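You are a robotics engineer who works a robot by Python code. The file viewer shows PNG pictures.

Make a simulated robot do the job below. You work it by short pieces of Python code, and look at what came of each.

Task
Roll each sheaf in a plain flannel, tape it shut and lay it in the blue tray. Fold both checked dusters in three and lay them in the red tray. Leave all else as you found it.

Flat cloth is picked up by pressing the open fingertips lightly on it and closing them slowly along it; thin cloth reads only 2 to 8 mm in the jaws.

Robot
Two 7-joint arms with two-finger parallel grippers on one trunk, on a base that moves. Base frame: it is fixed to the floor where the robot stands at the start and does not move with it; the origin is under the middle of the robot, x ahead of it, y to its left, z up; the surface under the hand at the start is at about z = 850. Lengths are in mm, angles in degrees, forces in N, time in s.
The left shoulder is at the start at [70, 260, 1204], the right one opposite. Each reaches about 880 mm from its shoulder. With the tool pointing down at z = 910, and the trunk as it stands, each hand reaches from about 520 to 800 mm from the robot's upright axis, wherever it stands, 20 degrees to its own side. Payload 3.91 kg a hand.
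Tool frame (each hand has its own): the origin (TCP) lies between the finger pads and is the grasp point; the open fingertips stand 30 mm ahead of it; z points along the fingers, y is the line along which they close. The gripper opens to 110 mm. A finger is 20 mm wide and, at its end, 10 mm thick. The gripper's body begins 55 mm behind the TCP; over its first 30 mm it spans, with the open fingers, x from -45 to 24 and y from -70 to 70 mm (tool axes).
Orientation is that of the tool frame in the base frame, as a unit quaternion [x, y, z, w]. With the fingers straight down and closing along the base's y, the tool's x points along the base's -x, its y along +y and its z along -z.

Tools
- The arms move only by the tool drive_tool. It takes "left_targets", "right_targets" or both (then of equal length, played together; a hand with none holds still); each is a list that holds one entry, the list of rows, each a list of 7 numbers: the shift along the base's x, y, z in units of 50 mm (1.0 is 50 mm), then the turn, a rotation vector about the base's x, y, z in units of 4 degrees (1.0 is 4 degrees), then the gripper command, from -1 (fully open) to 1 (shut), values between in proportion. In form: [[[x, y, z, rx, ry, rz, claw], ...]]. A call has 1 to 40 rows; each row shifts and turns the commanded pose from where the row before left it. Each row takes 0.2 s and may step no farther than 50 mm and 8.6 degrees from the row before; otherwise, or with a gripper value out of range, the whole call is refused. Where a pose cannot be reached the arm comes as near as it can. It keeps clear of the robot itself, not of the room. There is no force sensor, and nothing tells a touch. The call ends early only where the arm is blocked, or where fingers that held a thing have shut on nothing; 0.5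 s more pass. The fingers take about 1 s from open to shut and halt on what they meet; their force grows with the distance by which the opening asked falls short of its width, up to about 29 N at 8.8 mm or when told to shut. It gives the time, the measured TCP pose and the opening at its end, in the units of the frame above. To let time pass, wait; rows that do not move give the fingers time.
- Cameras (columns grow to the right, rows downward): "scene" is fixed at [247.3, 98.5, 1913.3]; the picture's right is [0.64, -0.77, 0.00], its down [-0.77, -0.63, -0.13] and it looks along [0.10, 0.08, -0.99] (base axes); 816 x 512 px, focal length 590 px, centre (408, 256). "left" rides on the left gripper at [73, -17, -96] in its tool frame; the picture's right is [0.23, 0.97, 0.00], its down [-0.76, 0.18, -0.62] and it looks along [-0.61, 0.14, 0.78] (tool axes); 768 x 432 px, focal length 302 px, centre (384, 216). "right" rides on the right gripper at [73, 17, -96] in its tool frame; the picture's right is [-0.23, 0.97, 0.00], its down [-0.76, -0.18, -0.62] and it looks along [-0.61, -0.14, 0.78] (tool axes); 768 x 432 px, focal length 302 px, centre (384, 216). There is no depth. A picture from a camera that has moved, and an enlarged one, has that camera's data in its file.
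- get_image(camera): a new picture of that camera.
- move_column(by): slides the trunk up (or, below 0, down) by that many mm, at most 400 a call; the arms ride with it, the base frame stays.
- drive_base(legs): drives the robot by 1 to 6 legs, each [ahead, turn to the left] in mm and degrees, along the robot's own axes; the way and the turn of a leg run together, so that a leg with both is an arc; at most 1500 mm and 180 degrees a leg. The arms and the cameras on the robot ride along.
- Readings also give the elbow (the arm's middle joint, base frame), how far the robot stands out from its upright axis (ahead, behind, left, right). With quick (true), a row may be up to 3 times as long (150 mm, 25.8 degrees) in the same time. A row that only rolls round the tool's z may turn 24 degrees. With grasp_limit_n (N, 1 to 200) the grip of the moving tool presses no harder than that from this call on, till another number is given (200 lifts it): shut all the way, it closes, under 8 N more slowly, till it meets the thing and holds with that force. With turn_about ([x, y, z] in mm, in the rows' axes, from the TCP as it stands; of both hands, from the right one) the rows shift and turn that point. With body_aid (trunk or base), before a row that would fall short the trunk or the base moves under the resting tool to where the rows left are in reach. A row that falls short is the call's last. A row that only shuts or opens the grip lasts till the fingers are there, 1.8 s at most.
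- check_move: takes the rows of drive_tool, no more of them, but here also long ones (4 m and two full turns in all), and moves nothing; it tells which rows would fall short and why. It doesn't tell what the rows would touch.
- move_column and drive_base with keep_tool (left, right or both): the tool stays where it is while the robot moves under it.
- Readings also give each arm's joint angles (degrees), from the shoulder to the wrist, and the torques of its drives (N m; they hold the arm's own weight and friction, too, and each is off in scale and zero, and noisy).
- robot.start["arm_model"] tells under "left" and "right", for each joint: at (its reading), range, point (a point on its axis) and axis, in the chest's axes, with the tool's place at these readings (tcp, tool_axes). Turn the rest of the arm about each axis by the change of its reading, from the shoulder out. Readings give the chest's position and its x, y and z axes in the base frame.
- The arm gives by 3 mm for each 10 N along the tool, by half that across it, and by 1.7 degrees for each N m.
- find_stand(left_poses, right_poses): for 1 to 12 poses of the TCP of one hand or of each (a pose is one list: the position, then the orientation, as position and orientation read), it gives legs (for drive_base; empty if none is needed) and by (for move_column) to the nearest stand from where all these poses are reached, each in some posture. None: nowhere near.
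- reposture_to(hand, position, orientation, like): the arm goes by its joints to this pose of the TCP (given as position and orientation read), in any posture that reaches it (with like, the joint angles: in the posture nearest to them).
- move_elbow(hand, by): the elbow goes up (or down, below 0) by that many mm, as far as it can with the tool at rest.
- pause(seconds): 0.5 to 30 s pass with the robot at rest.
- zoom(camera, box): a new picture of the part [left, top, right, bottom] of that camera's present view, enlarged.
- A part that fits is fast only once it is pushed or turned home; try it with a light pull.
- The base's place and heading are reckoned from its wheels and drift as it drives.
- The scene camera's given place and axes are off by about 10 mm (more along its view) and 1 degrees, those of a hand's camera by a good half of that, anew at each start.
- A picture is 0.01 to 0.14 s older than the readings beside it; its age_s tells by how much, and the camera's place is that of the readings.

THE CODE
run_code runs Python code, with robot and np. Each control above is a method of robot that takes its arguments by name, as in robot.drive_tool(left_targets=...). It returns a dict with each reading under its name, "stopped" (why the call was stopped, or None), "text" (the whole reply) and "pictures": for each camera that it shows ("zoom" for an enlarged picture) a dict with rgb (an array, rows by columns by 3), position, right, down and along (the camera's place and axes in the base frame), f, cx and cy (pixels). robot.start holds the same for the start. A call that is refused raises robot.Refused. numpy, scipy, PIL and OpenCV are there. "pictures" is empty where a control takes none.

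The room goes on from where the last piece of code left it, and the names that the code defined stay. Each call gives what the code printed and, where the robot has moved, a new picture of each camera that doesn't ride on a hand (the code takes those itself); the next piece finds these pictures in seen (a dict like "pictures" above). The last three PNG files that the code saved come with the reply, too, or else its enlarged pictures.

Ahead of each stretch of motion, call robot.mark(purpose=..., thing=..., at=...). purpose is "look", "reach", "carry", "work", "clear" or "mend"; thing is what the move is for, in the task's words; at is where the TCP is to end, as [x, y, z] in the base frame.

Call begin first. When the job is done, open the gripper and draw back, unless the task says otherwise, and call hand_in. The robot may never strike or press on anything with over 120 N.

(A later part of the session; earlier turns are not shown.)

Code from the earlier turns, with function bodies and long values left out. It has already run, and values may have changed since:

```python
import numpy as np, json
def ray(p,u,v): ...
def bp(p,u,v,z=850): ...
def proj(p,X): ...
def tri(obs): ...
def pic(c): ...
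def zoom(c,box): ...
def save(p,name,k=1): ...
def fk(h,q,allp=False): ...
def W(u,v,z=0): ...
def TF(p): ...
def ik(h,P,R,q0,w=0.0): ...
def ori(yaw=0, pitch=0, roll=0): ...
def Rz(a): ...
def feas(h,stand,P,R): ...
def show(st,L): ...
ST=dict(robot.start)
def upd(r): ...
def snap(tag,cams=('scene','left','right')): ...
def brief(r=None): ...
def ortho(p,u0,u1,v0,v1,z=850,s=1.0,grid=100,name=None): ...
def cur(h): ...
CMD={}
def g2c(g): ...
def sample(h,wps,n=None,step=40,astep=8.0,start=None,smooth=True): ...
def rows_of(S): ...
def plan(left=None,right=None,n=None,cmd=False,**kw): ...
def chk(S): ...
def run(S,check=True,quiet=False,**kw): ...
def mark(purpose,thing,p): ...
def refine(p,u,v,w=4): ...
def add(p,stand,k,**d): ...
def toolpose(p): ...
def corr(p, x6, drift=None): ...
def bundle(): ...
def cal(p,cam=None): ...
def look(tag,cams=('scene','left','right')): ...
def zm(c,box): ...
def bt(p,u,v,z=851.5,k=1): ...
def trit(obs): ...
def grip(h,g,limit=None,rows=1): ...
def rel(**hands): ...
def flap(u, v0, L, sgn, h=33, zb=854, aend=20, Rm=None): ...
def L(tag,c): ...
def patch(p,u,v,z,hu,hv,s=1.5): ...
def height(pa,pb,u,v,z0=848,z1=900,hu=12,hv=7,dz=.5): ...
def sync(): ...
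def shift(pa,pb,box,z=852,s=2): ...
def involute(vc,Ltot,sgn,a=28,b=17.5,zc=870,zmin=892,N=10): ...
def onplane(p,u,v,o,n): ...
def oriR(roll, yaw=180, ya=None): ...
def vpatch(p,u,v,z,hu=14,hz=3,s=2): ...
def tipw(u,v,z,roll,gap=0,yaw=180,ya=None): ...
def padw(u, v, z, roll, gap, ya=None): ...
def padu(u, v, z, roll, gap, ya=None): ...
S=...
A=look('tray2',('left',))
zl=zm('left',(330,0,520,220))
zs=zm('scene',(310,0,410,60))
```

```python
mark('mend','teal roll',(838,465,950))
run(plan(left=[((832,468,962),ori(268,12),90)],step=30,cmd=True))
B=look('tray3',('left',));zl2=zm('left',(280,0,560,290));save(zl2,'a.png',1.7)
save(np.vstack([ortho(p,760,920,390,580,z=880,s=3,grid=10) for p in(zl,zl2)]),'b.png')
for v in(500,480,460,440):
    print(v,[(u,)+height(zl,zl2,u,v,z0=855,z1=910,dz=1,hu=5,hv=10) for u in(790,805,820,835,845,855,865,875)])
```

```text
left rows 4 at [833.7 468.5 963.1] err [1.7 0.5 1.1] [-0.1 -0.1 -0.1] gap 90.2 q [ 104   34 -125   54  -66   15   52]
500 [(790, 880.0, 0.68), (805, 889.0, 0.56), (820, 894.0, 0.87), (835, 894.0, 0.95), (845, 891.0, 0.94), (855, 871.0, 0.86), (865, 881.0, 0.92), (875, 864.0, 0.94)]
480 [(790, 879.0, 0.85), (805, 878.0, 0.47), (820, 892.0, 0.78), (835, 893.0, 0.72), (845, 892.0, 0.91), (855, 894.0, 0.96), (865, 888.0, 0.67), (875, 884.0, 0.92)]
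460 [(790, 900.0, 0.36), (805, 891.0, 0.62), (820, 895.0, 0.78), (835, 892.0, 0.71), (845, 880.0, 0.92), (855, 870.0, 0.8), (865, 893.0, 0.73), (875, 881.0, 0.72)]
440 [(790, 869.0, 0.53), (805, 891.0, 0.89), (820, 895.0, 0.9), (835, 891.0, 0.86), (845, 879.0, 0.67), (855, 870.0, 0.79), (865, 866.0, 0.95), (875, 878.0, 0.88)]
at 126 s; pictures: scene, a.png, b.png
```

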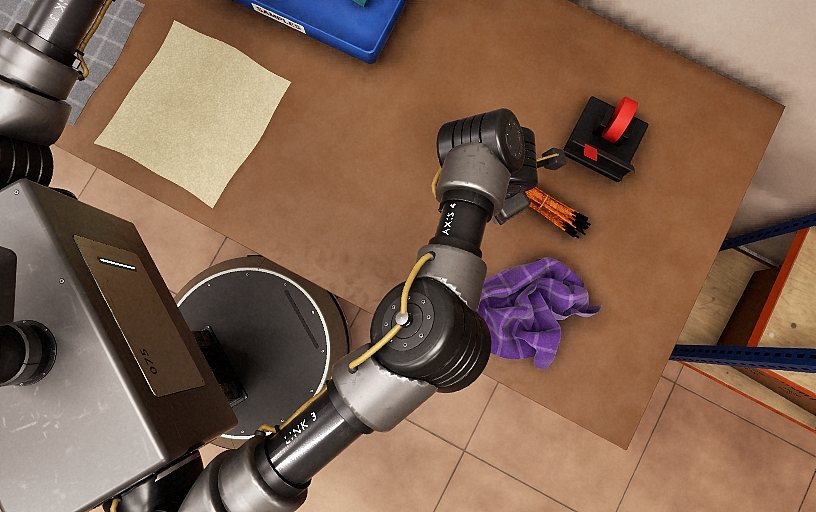

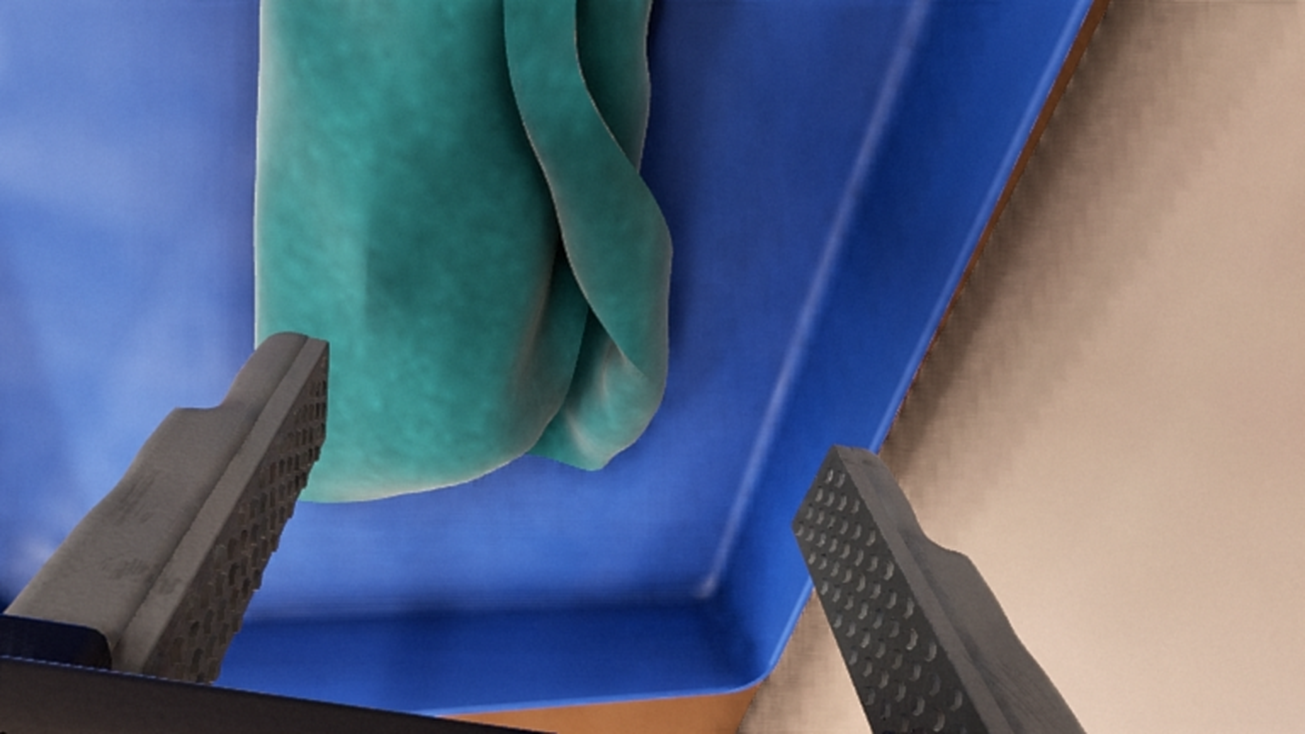

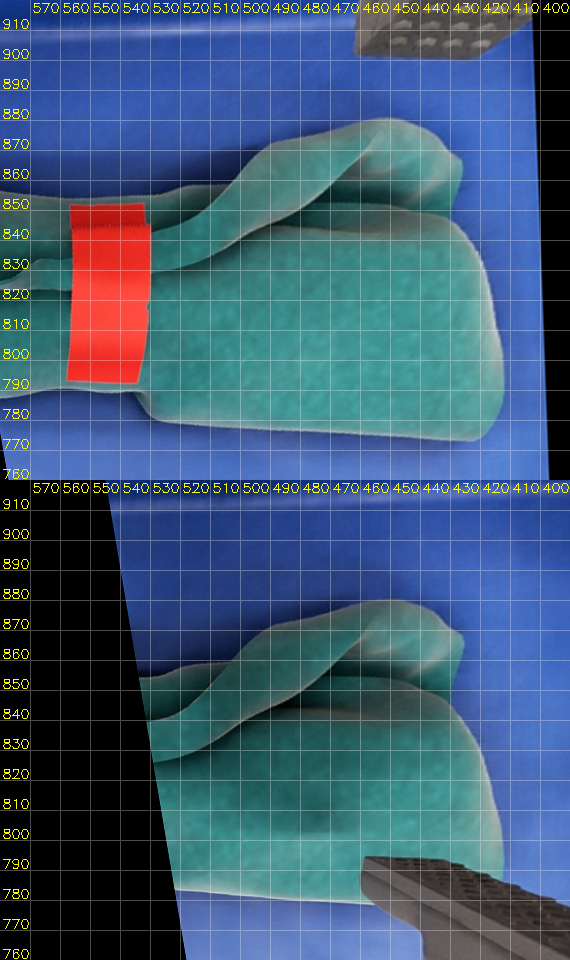

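```python
def farpad(u,v,z,pitch,gap,yaw=268):
    R=ori(yaw,pitch);f=R[:,1]*np.sign(R[0,1]);return (np.array([u,v,z+.8])-30*R[:,2]-f*gap/2,R,gap)
S1=plan(left=[farpad(886,466,905,6,110),farpad(885,466,872,4,110)],step=20,cmd=True)
print(chk(S1))
run(S1)
S=plan(left=[farpad(864,466,875,3,110),farpad(853,466,884,2,110),farpad(844,466,892,2,110),farpad(833,466,895,2,110),farpad(818,466,895.5,2,110),farpad(803,466,894.5,2,110),farpad(794,466,892.5,2,110)],step=8,cmd=True)
mark('mend','teal roll',S['left'][-1][0])
run(S)
B=look('tray4',('left',));save(B['left'],'a.png',1.7)
```

```text
every row is in reach
left rows 4 at [829.7 469.1 899.9] err [1.6 1.2 1. ] [ 0.  -0.1 -0.1] gap 109.2 q [  94   26 -130   35  -66   30   44]
left rows 13 at [741.6 469.3 923.6] err [3.6 1.3 2.2] [ 0.2 -0.1 -0. ] gap 108.0 q [ 102   41 -119   75  -71   12   63]
at 131 s; pictures: scene, a.png
```

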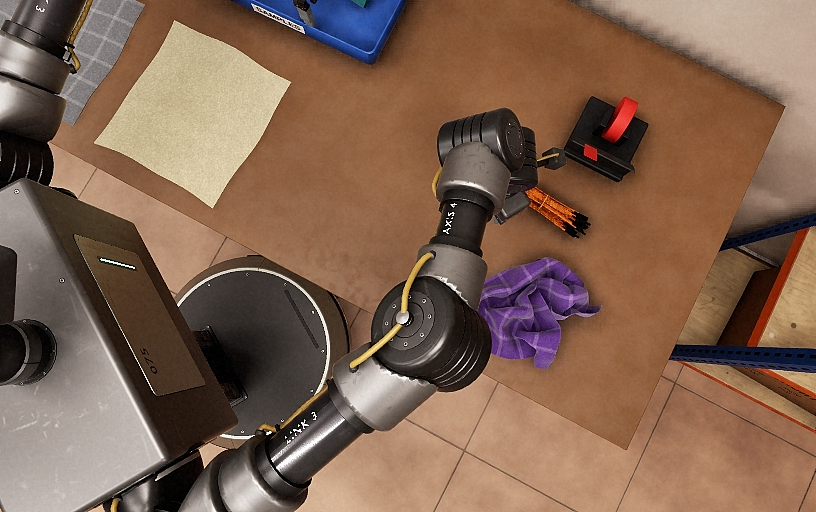

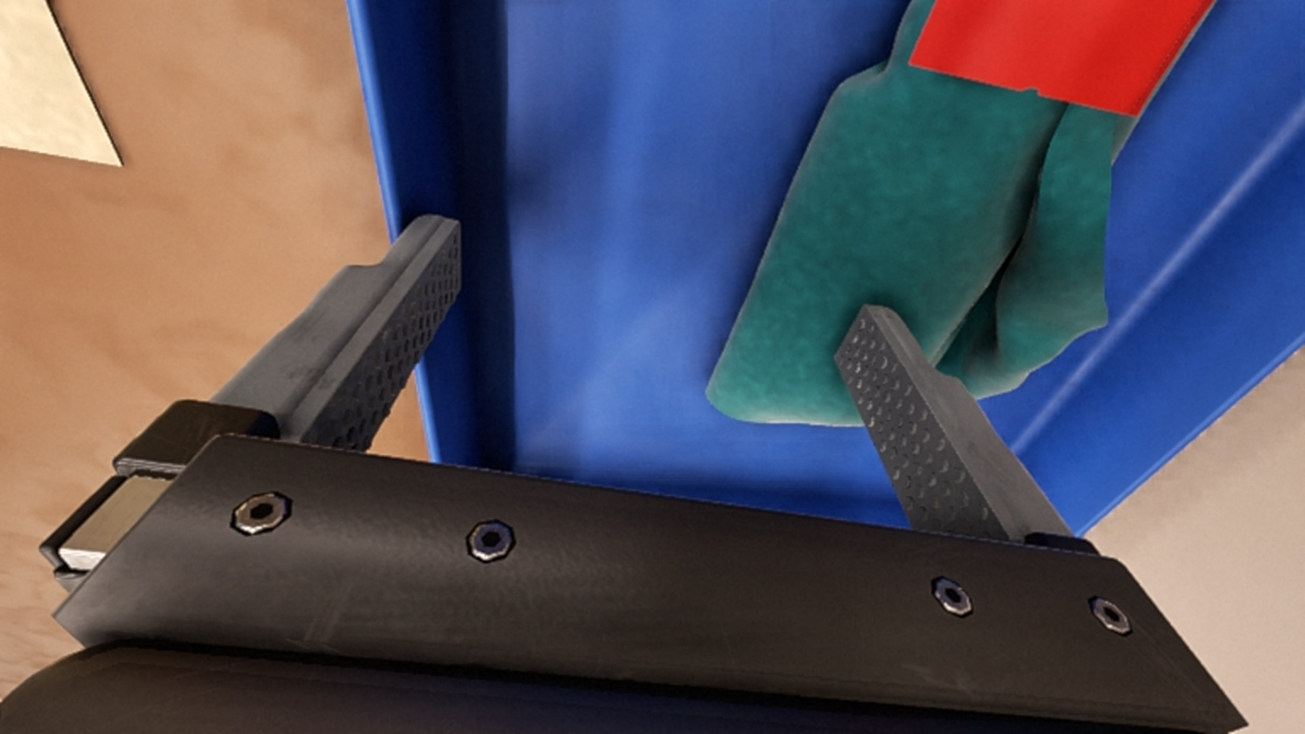

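```python
mark('mend','teal roll',(850,470,945))
run(plan(left=[((752,468,932),ori(268,3),100),((800,470,955),ori(268,8),60),((845,472,955),ori(268,14),34)],step=22,cmd=True))
B2=look('tray5');zl3=zm('left',(280,0,560,290));save(zl3,'a.png',1.7)
save(np.vstack([ortho(p,760,920,390,580,z=882,s=3,grid=10) for p in(B['left'],zl3)]),'b.png')
print('tray shift',shift(L('tray2','scene'),B2['scene'],(660,760,320,420),z=880))
for v in(500,480,460,440):
    print(v,[(u,)+height(B['left'],zl3,u,v,z0=855,z1=910,dz=1,hu=5,hv=10) for u in(820,835,845,855,862,870,878)])
```

```text
left rows 6 at [845.9 473.6 956.4] err [0.9 1.6 1.4] [ 0.1  0.  -0.1] gap 34.3 q [ 102   34 -123   51  -66   13   49]
Traceback (most recent call last):
  File "code81", line 6, in <module>
    print('tray shift',shift(L('tray2','scene'),B2['scene'],(660,760,320,420),z=880))
                             ~^^^^^^^^^^^^^^^^^
  File "code27", line 2, in L
    def L(tag,c): return cal([p for p in LOG if p['tag']==tag and p['cam']==c][-1])
                             ~~~~~~~~~~~~~~~~~~~~~~~~~~~~~~~~~~~~~~~~~~~~~~~~~^^^^
IndexError: list index out of range
at 132 s; pictures: scene, a.png, b.png
```

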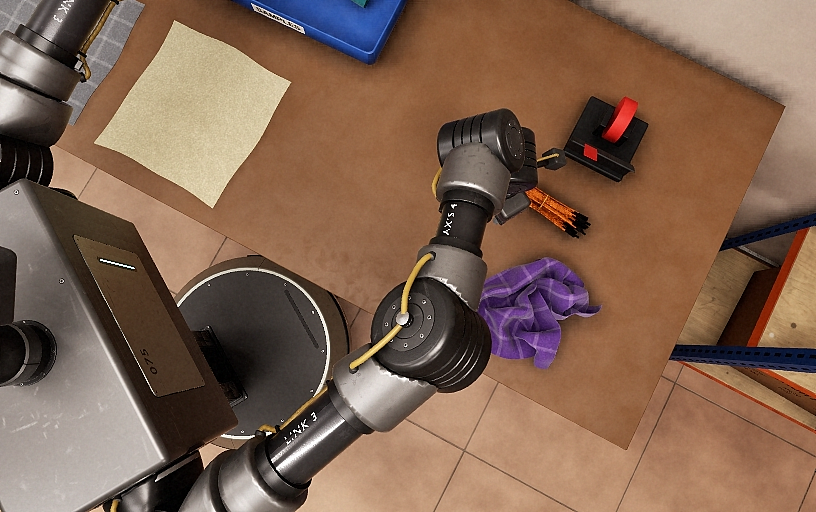

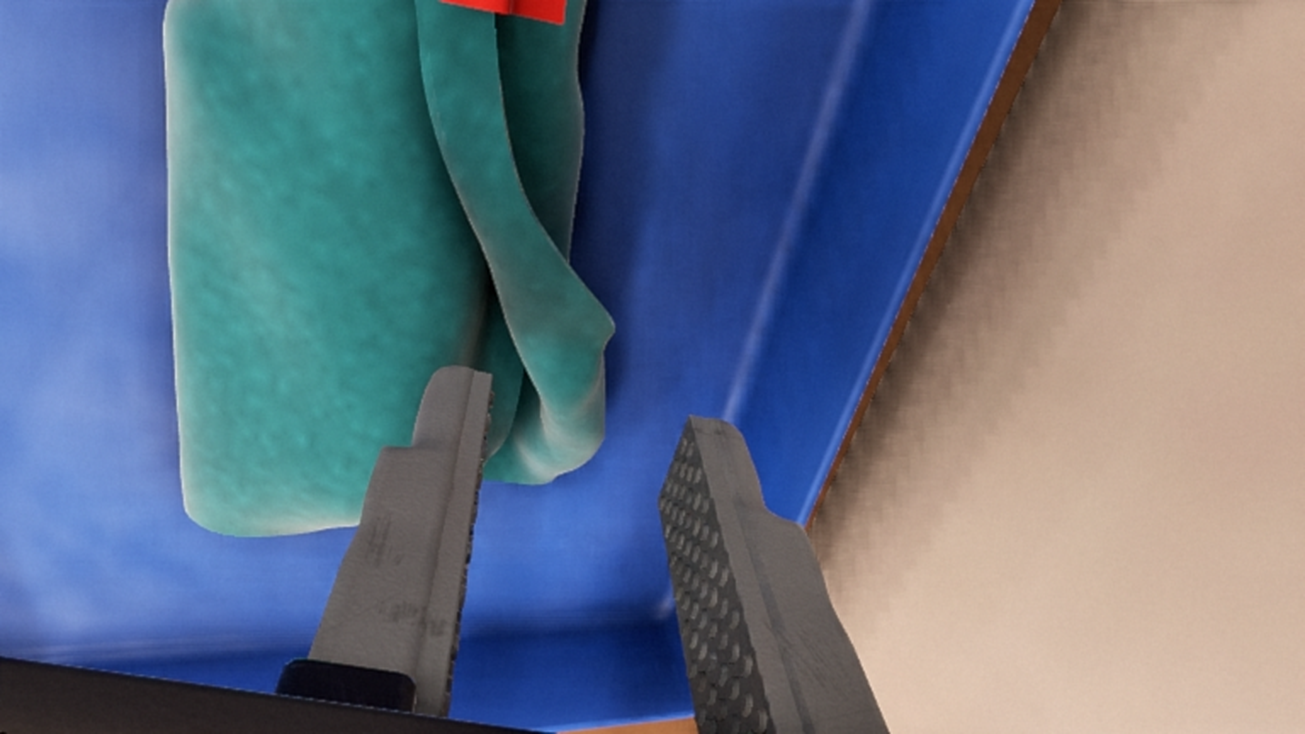

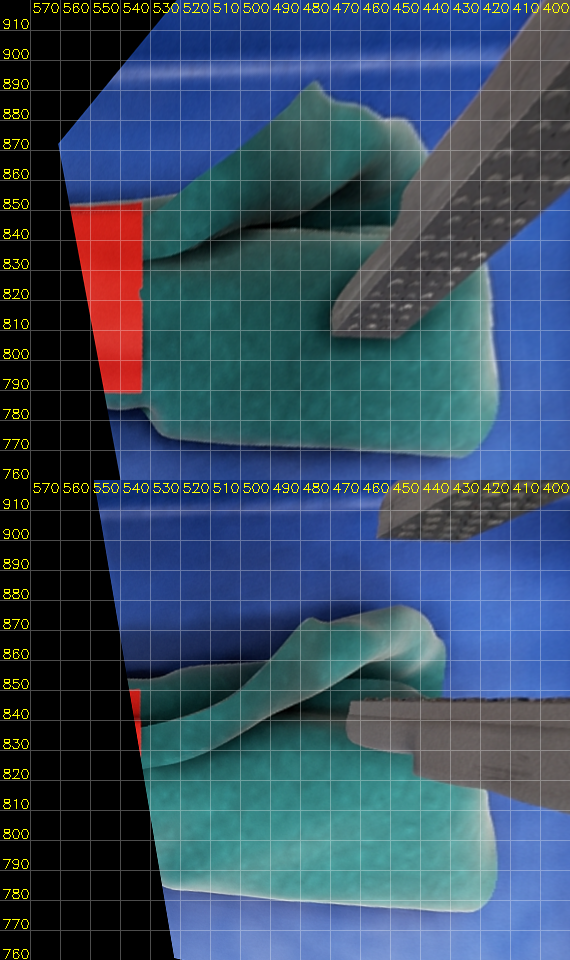

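```python
print('tray shift',shift(L('taped','scene'),B2['scene'],(660,760,320,420),z=880))
print('kink',trit([(zl3,612/1.7,330/1.7),(B['left'],1107/1.7,322/1.7)]))
print('bulge',trit([(zl3,603/1.7,447/1.7),(B['left'],1020/1.7,382/1.7)]))
for v in(480,465,450,440):
    print(v,[(u,)+height(B['left'],zl3,u,v,z0=860,z1=905,dz=1,hu=4,hv=7) for u in(835,845,855,862,868,874)])
save(zm('left',(380,100,480,220)),'a.png',1.6)
for P,pt in(((866,452,905),12),((866,452,905),16)):print(chk(plan(left=[(P,ori(268,pt),30)],cmd=True)))
```

```text
tray shift (-1.5, 0.0, 0.96)
kink (array([864.1, 486.2, 904.2]), [array([ 0.2, -1.2]), array([-0.4,  0.8])])
bulge (array([877.1, 447.5, 884.7]), [array([ 0.4, -3.8]), array([-0.8,  2.6])])
480 [(835, 890.0, 0.72), (845, 886.0, 0.88), (855, 871.0, 0.55), (862, 860.0, 0.26), (868, 903.0, 0.51), (874, 888.0, 0.57)]
465 [(835, 890.0, 0.26), (845, 880.0, 0.22), (855, 889.0, 0.78), (862, 904.0, 0.53), (868, 896.0, 0.53), (874, 900.0, 0.63)]
450 [(835, 865.0, 0.36), (845, 879.0, 0.78), (855, 868.0, 0.85), (862, 868.0, 0.74), (868, 867.0, 0.61), (874, 861.0, 0.69)]
440 [(835, 904.0, 0.4), (845, 904.0, 0.3), (855, 868.0, 0.69), (862, 882.0, 0.48), (868, 881.0, 0.17), (874, 904.0, 0.63)]
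every row is in reach
every row is in reach
at 132 s; pictures: scene, a.png
```

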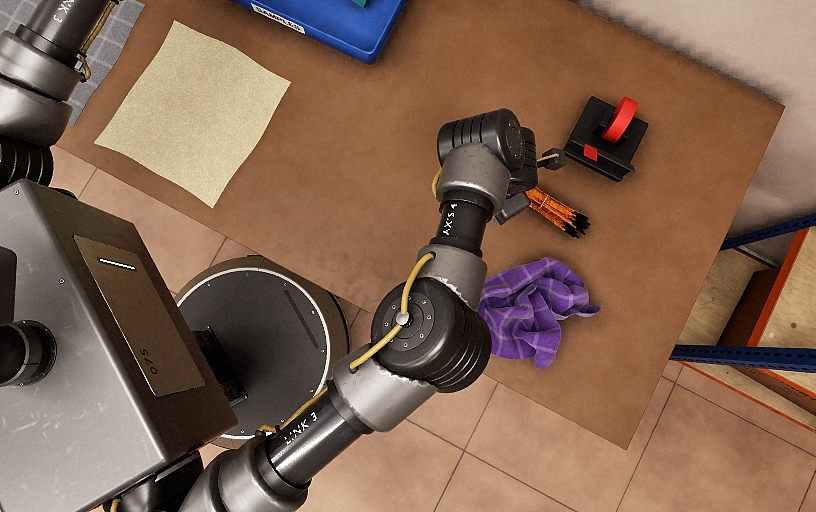

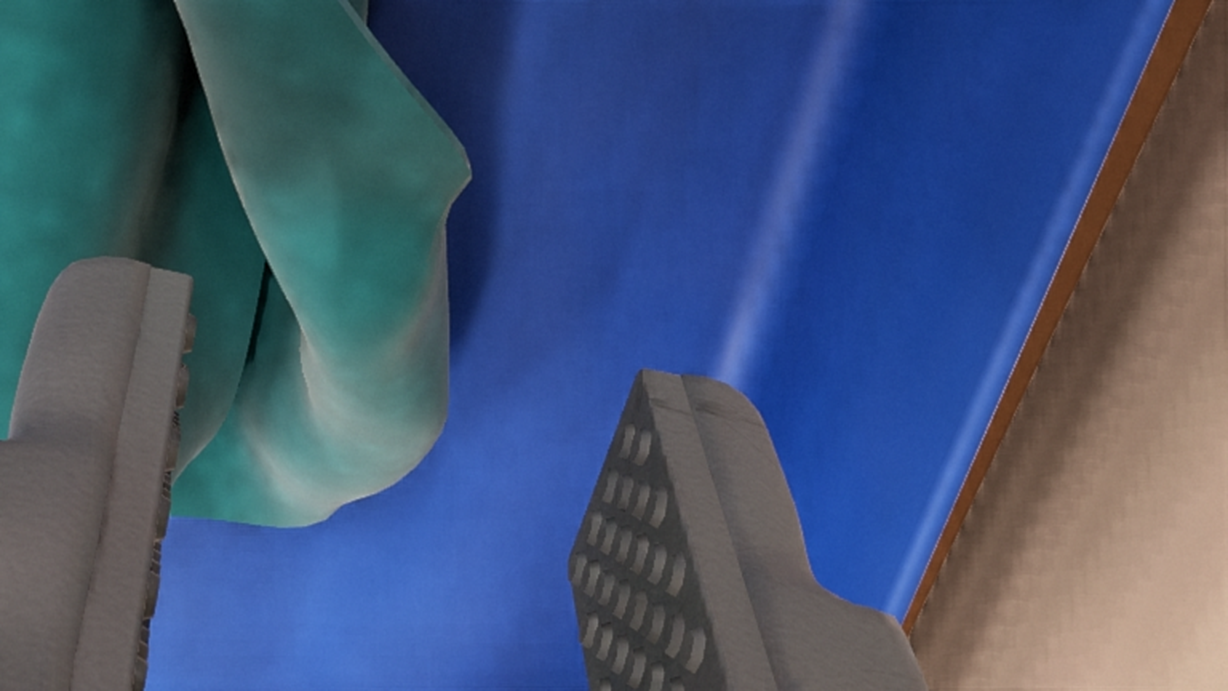

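```python
def tipp(u,v,z,pitch,gap,yaw=268):
    R=ori(yaw,pitch);return (np.array([u-1.3,v-1.3,z-.3])-30*R[:,2],R,gap)
mark('mend','teal roll',tipp(860,480,893,8,26)[0])
run(plan(left=[tipp(860,480,912,9,27),tipp(860,480,892.5,8,27)],step=10,cmd=True))
za=zm('left',(300,60,520,250))
rel(left=[(0,0,0,18),(0,0,0,9),(0,0,0,0),(0,0,0,0)])
zb=zm('left',(300,60,520,250));save(np.vstack([za['rgb'],zb['rgb']]),'a.png',1.4)
```

```text
left rows 4 at [855.3 479.8 923.2] err [0.8 1.1 1.3] [-0.2 -0.2  0. ] gap 27.4 q [  95   26 -131   30  -65   30   41]
left [855.3 480.  923. ] gap 1.9 tq [19.35, -1.87, 3.26, -5.0, 0.12, -0.23, -0.11]
at 145 s; pictures: scene, a.png
```

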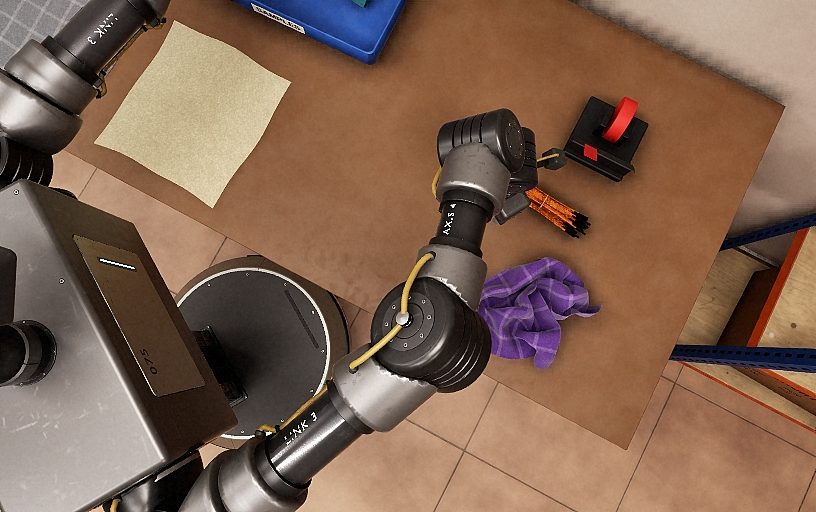

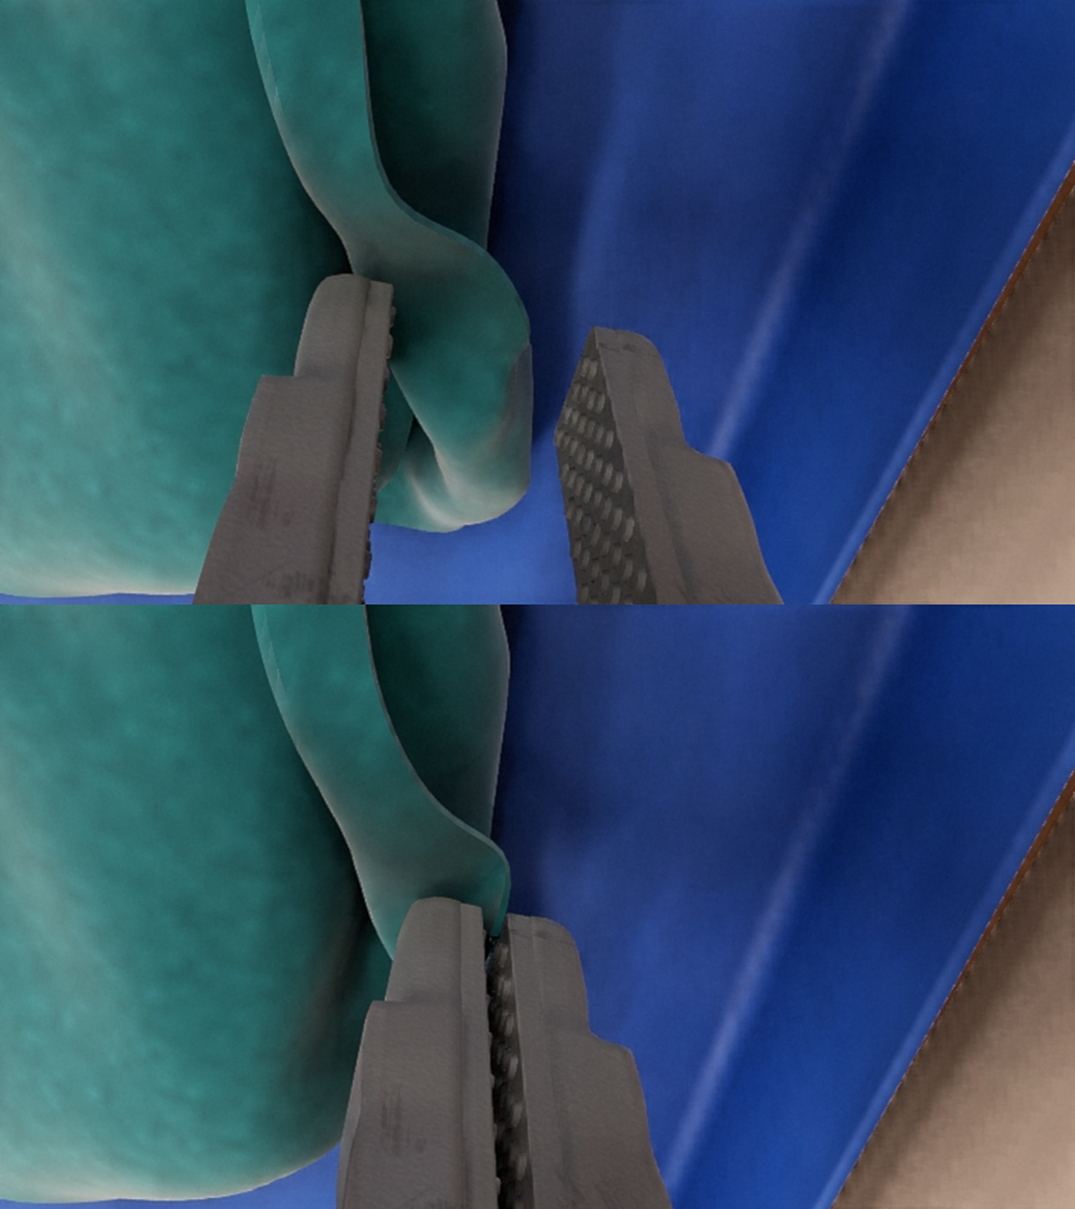

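```python
mark('mend','teal roll',tipp(818,474,898,8,0)[0])
run(plan(left=[tipp(855,478,902,8,0),tipp(840,475,905,10,0),tipp(826,474,902,12,0),tipp(818,474,899,14,0)],step=8,cmd=True))
B=look('tray6',('left','scene'));save(zm('left',(230,0,620,290)),'a.png',1.7)
```

```text
left rows 7 at [810.4 474.2 929.1] err [1.  1.5 1.3] [-0.2 -0.1 -0. ] gap 2.2 q [ 100   40 -117   66  -66    4   56]
at 147 s; pictures: scene, a.png
```

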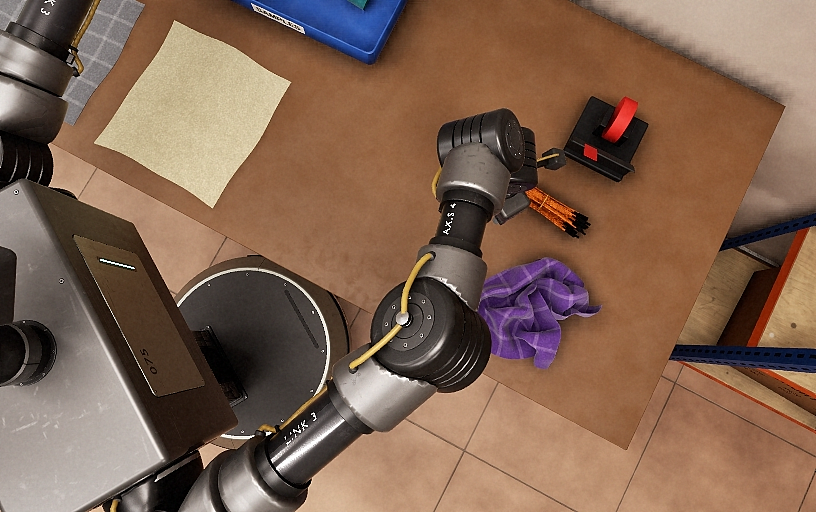

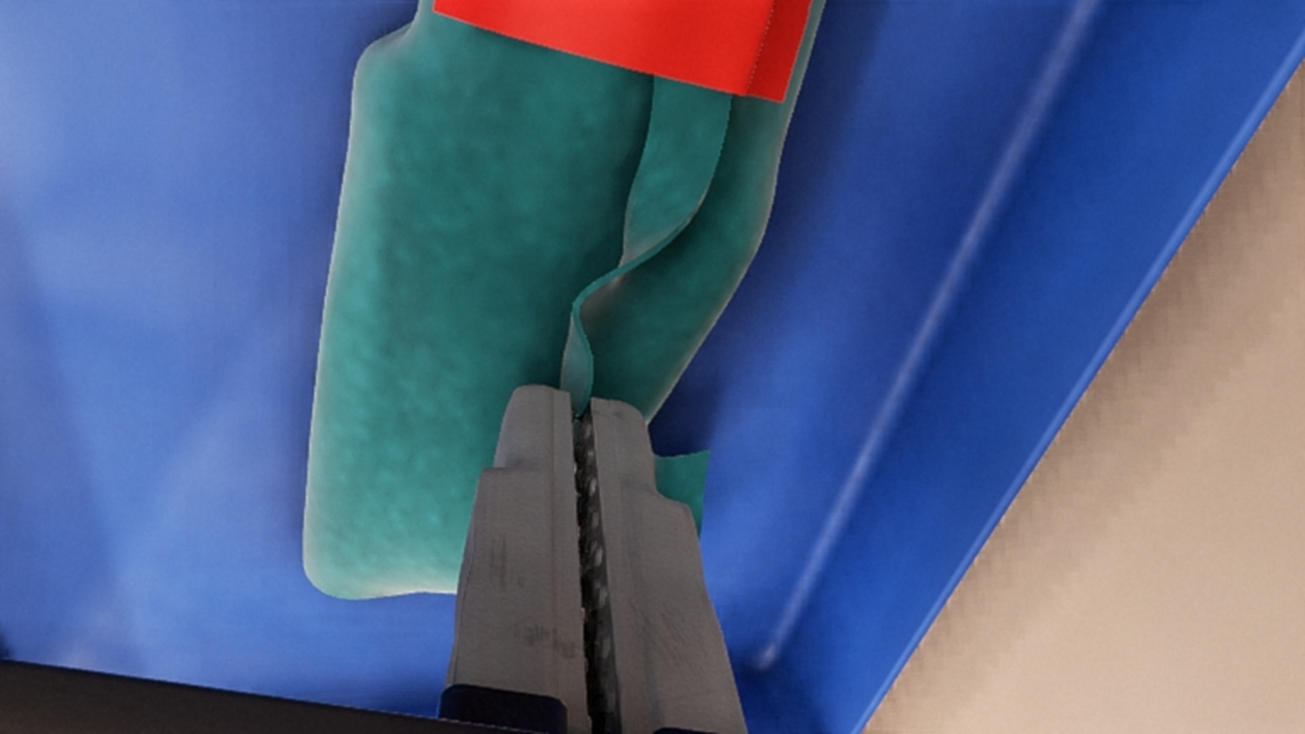

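```python
mark('mend','teal roll',tipp(792,468,892,6,24)[0])
run(plan(left=[tipp(814,473,894.5,8,0),tipp(808,472,893.5,6,16),tipp(800,470,893,4,24),tipp(791,468,891.5,4,24)],step=5,cmd=True))
print(ST['left_joint torques'])
mark('clear','teal roll',(740,520,1040))
run(plan(left=[tipp(788,470,915,4,24),tipp(765,510,980,4,30)],step=25,cmd=True))
B=look('tray7',('left','scene'));save(zm('left',(280,0,660,270)),'a.png',1.7)
```

```text
left rows 6 at [788.4 468.1 922.2] err [0.7 1.4 1.1] [ 0.  -0.1 -0.2] gap 24.2 q [  98   36 -117   58  -72   14   52]
[18.19, -2.31, 6.14, -2.1, -0.08, -0.19, -0.08]
left rows 5 at [ 763.   509.9 1010.8] err [1.4 1.2 1.2] [-0.2 -0.2 -0.2] gap 28.3 q [ 114   44 -124   73  -76   17   56]
at 150 s; pictures: scene, a.png
```

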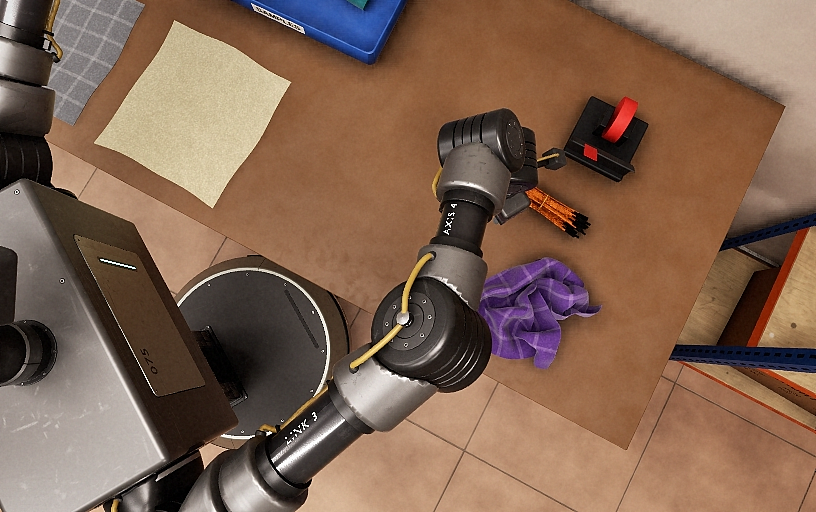

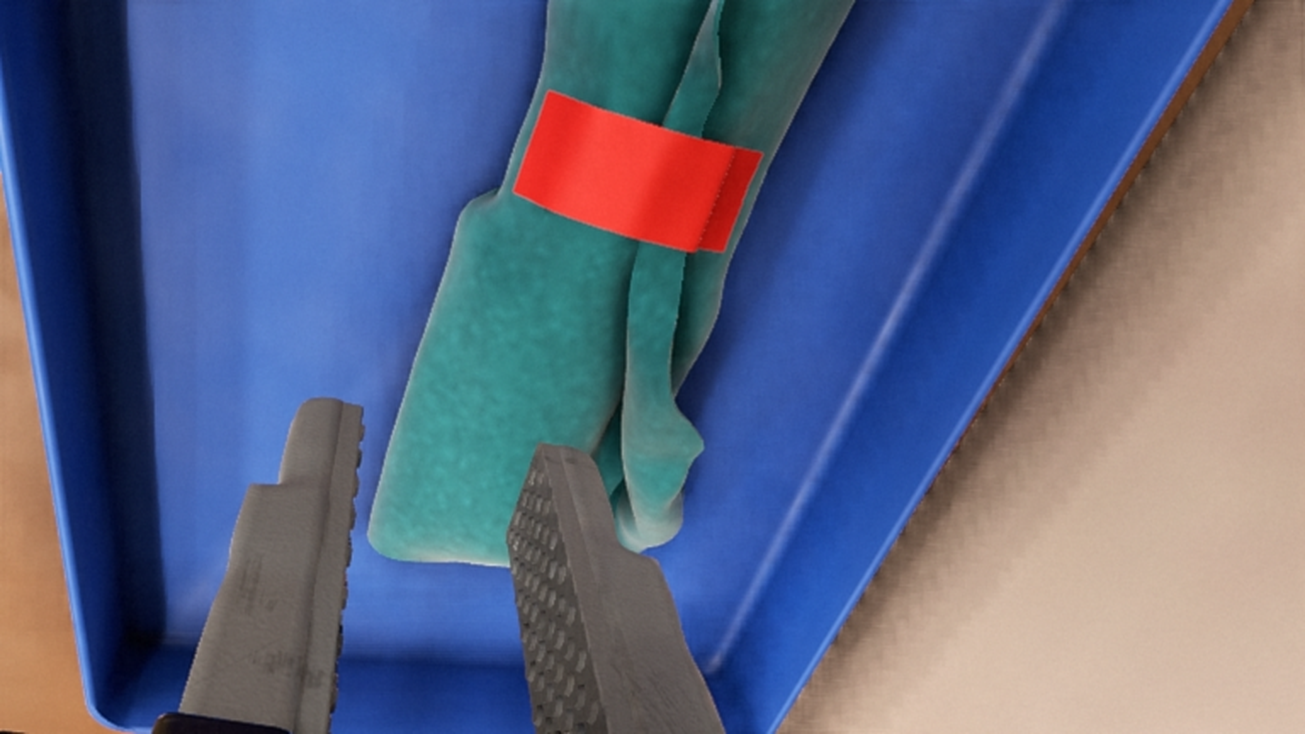

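```python
S=plan(left=[((800,480,995),ori(235,6),36),((838,445,950),ori(200,10),40)],step=25,cmd=True)
print(chk(S))
mark('mend','teal roll',(838,445,950))
run(S)
C=look('tray8',('left','scene'));zc_=zm('left',(270,0,600,280));save(zc_,'a.png',1.7)
zb_=cal(dict(B['left']))
save(np.vstack([ortho(p,750,910,390,560,z=880,s=3.2,grid=10) for p in(zb_,zc_)]),'b.png')
```

```text
every row is in reach
left rows 9 at [839.4 446.1 950.5] err [1.4 1.1 0.5] [-0.2  0.1 -0.3] gap 40.3 q [ 100   28 -128   44  -66   22  -18]
at 152 s; pictures: scene, a.png, b.png
```

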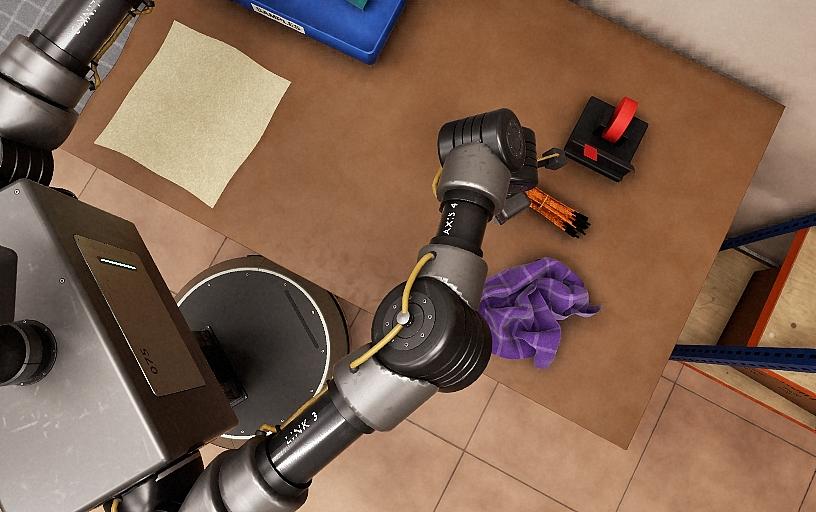

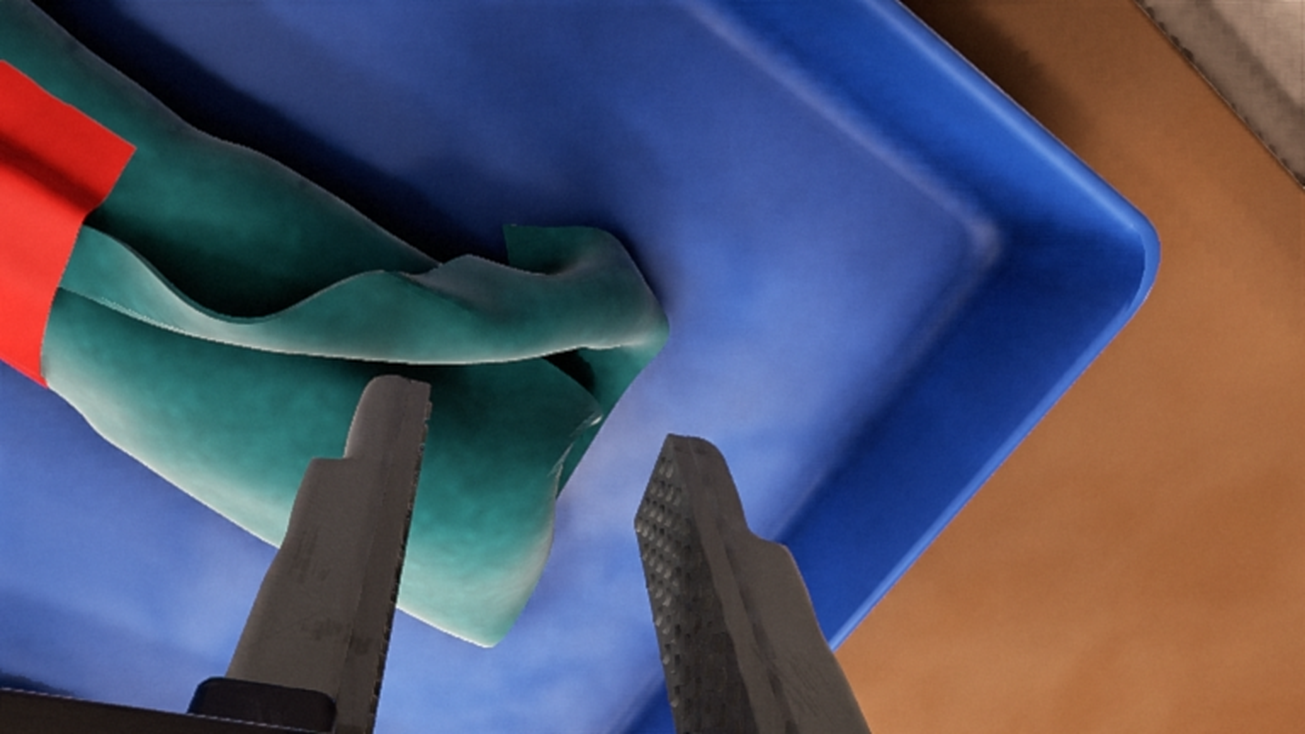

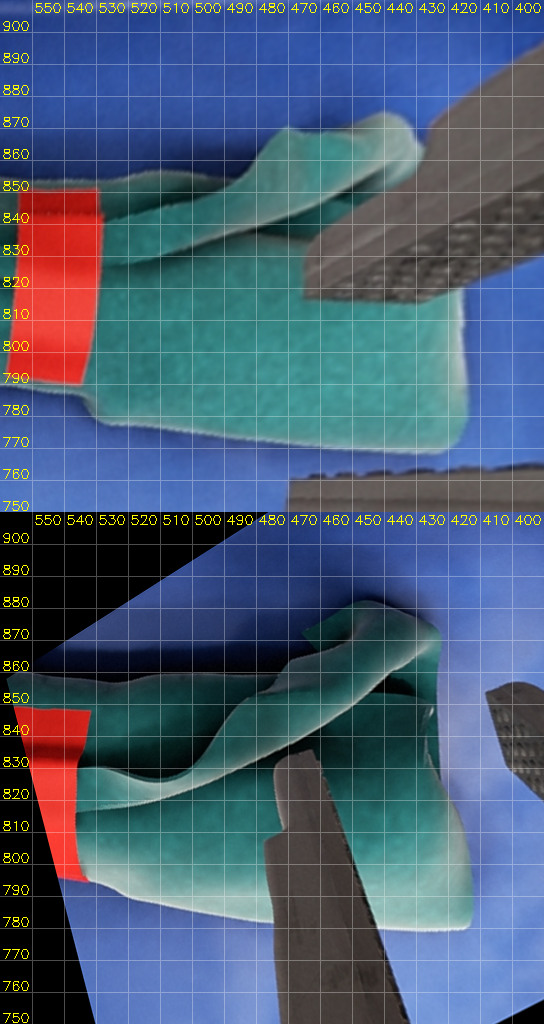

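```python
print('corner',bt(zc_,505,224,858,1.7),bt(zc_,505,224,866,1.7),'curl',bt(zc_,605,230,860,1.7),bt(zc_,668,325,878,1.7))
S=plan(left=[tipp(876,452,905,12,48,195),tipp(876,452,862,12,48,195)],step=14,cmd=True)
print(chk(S))
```

```text
corner [871.3 462.7 858. ] [871.8 463.7 866. ] curl [882.3 442.5 860. ] [873.7 423.3 878. ]
every row is in reach
at 152 s; pictures: scene
```

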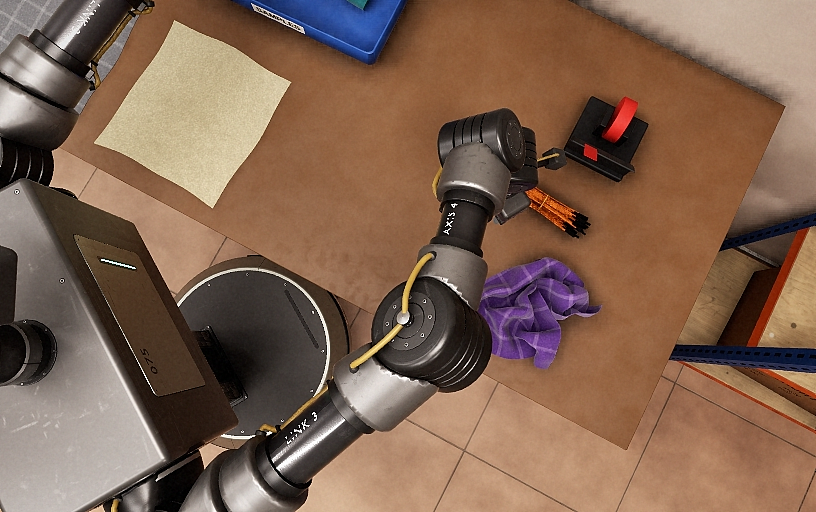

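```python
S=plan(left=[tipp(878,444,905,12,56,188),tipp(879,444,863,12,56,188)],step=14,cmd=True)
mark('mend','teal roll',S['left'][-1][0]);run(S)
za=zm('left',(270,40,600,280))
rel(left=[(0,0,0,g) for g in(42,28,14,0,0)])
zb=zm('left',(270,40,600,280));save(np.vstack([za['rgb'],zb['rgb']]),'a.png',1.4)
```

```text
left rows 6 at [872.  444.4 892.8] err [0.5 1.7 0.8] [-0.  -0.1  0.1] gap 55.9 q [  89   18 -142   21  -54   38  -30]
left [872.6 443.8 893.4] gap 2.4 tq [19.89, -1.13, 2.17, -6.28, 0.15, -0.34, -0.11]
at 157 s; pictures: scene, a.png
```

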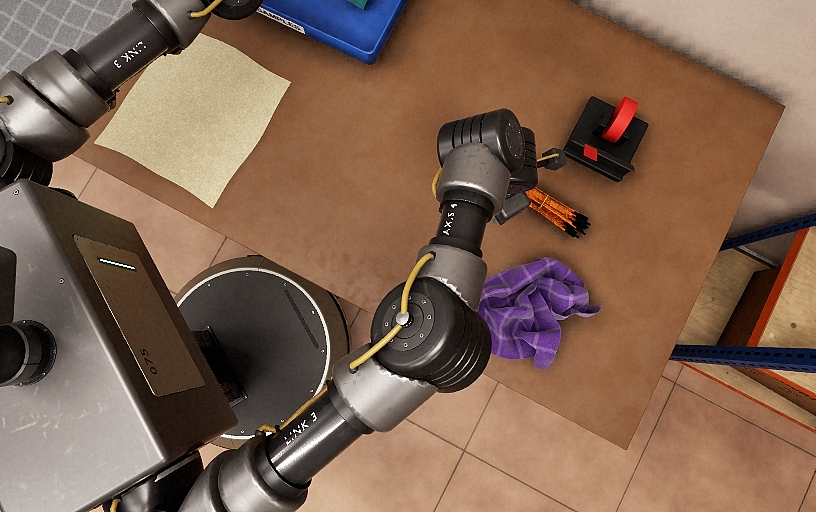

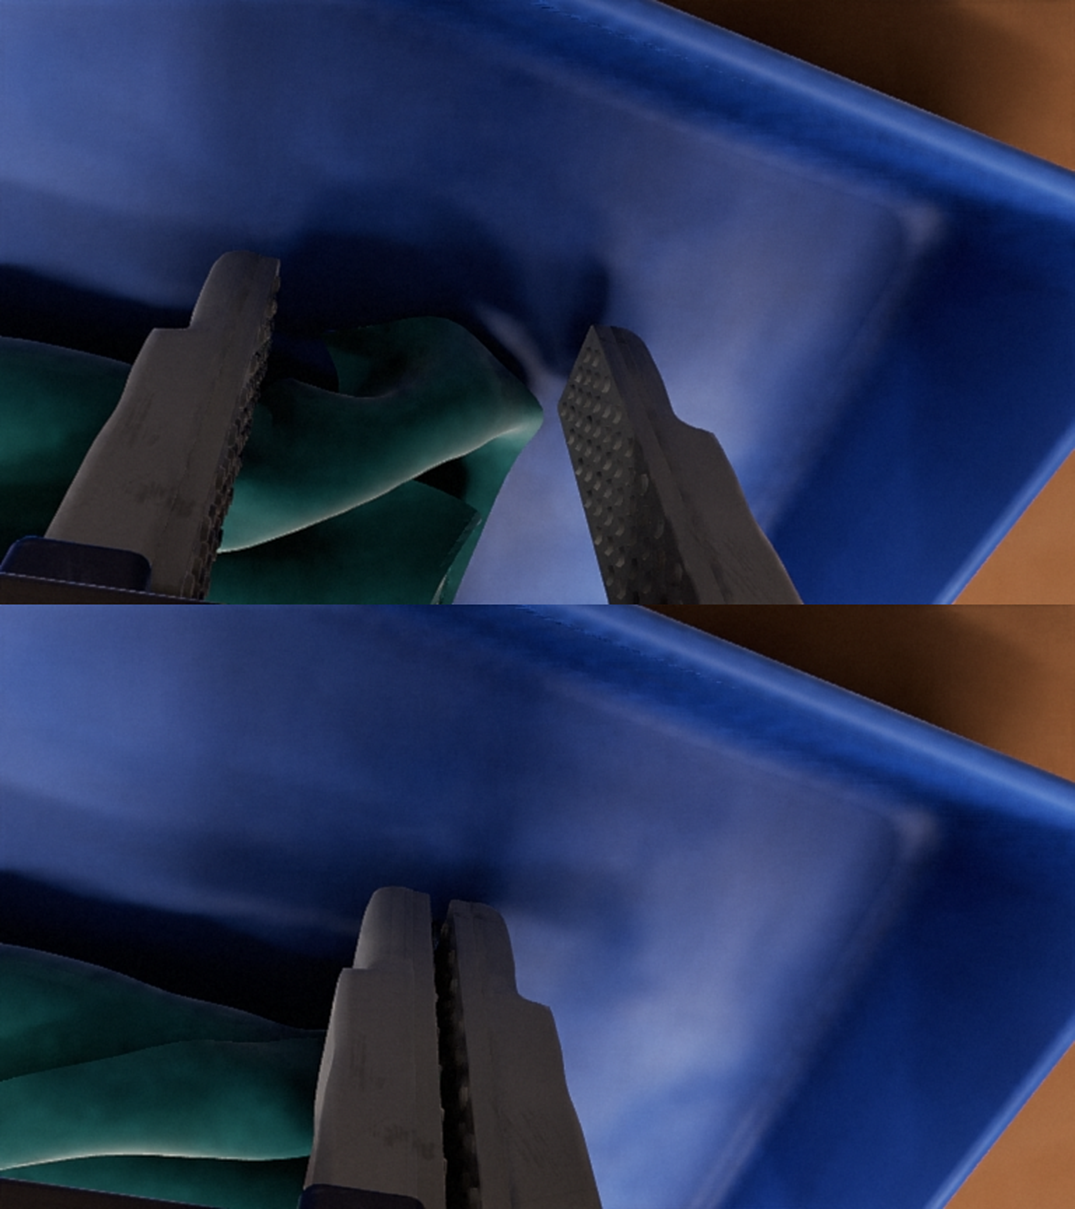

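```python
S=plan(left=[tipp(872,441,882,12,0,188),tipp(855,436,898,10,0,188),tipp(832,431,902,8,0,188),tipp(814,429,897,6,0,188),tipp(806,428,892,5,0,188)],step=10,cmd=True)
mark('mend','teal roll',S['left'][-1][0]);run(S)
C=look('tray9',('left','scene'));save(zm('left',(150,0,600,290)),'a.png',1.7)
```

```text
left rows 10 at [803.  427.9 922.9] err [0.9 1.2 1.3] [-0.3  0.1  0.1] gap 2.4 q [  98   28 -123   48  -68   21  -27]
at 160 s; pictures: scene, a.png
```

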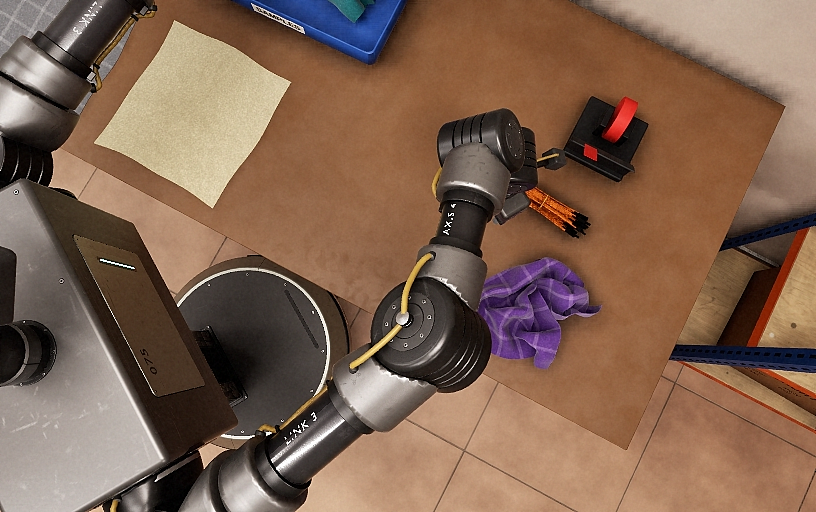

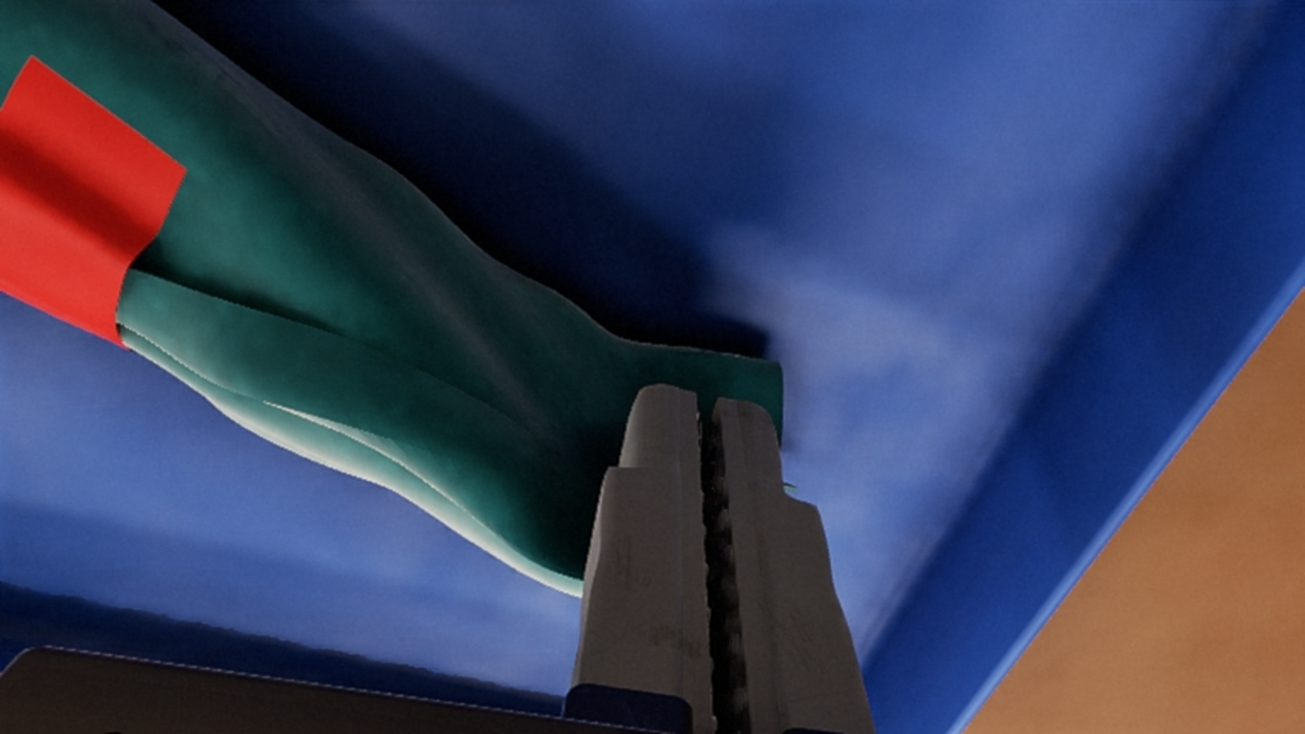

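```python
S=plan(left=[tipp(802,428,888,4,0,188),tipp(801,430,889,4,16,188),tipp(801,436,892.5,4,40,188),tipp(792,441,893,4,52,188),tipp(778,441,892,4,52,188),tipp(768,440,889,4,52,188)],step=5,cmd=True)
mark('mend','teal roll',S['left'][-1][0]);run(S);print(ST['left_joint torques'])
C=look('tray10',('left',));za=zm('left',(150,0,600,290))
mark('clear','teal roll',(730,500,1040))
run(plan(left=[tipp(766,442,915,4,52,188),tipp(740,480,1000,2,40,188)],step=30,cmd=True))
C=look('tray11',('left','scene'));save(za,'a.png',1.5);save(C['left'],'b.png',1.7);save(zm('scene',(260,0,410,90)),'c.png',1.2)
```

```text
left rows 10 at [765.4 439.7 919.7] err [0.8 1.  1.1] [-0. -0. -0.] gap 51.4 q [ 100   35 -119   65  -70   13  -20]
[17.63, -2.64, 6.65, -2.66, -0.01, -0.06, -0.1]
left rows 5 at [ 738.6  479.5 1030.2] err [1.  0.8 0.5] [ 0.1 -0.1 -0. ] gap 40.3 q [ 117   40 -126   77  -76   22  -17]
at 163 s; pictures: scene, a.png, b.png, c.png
```

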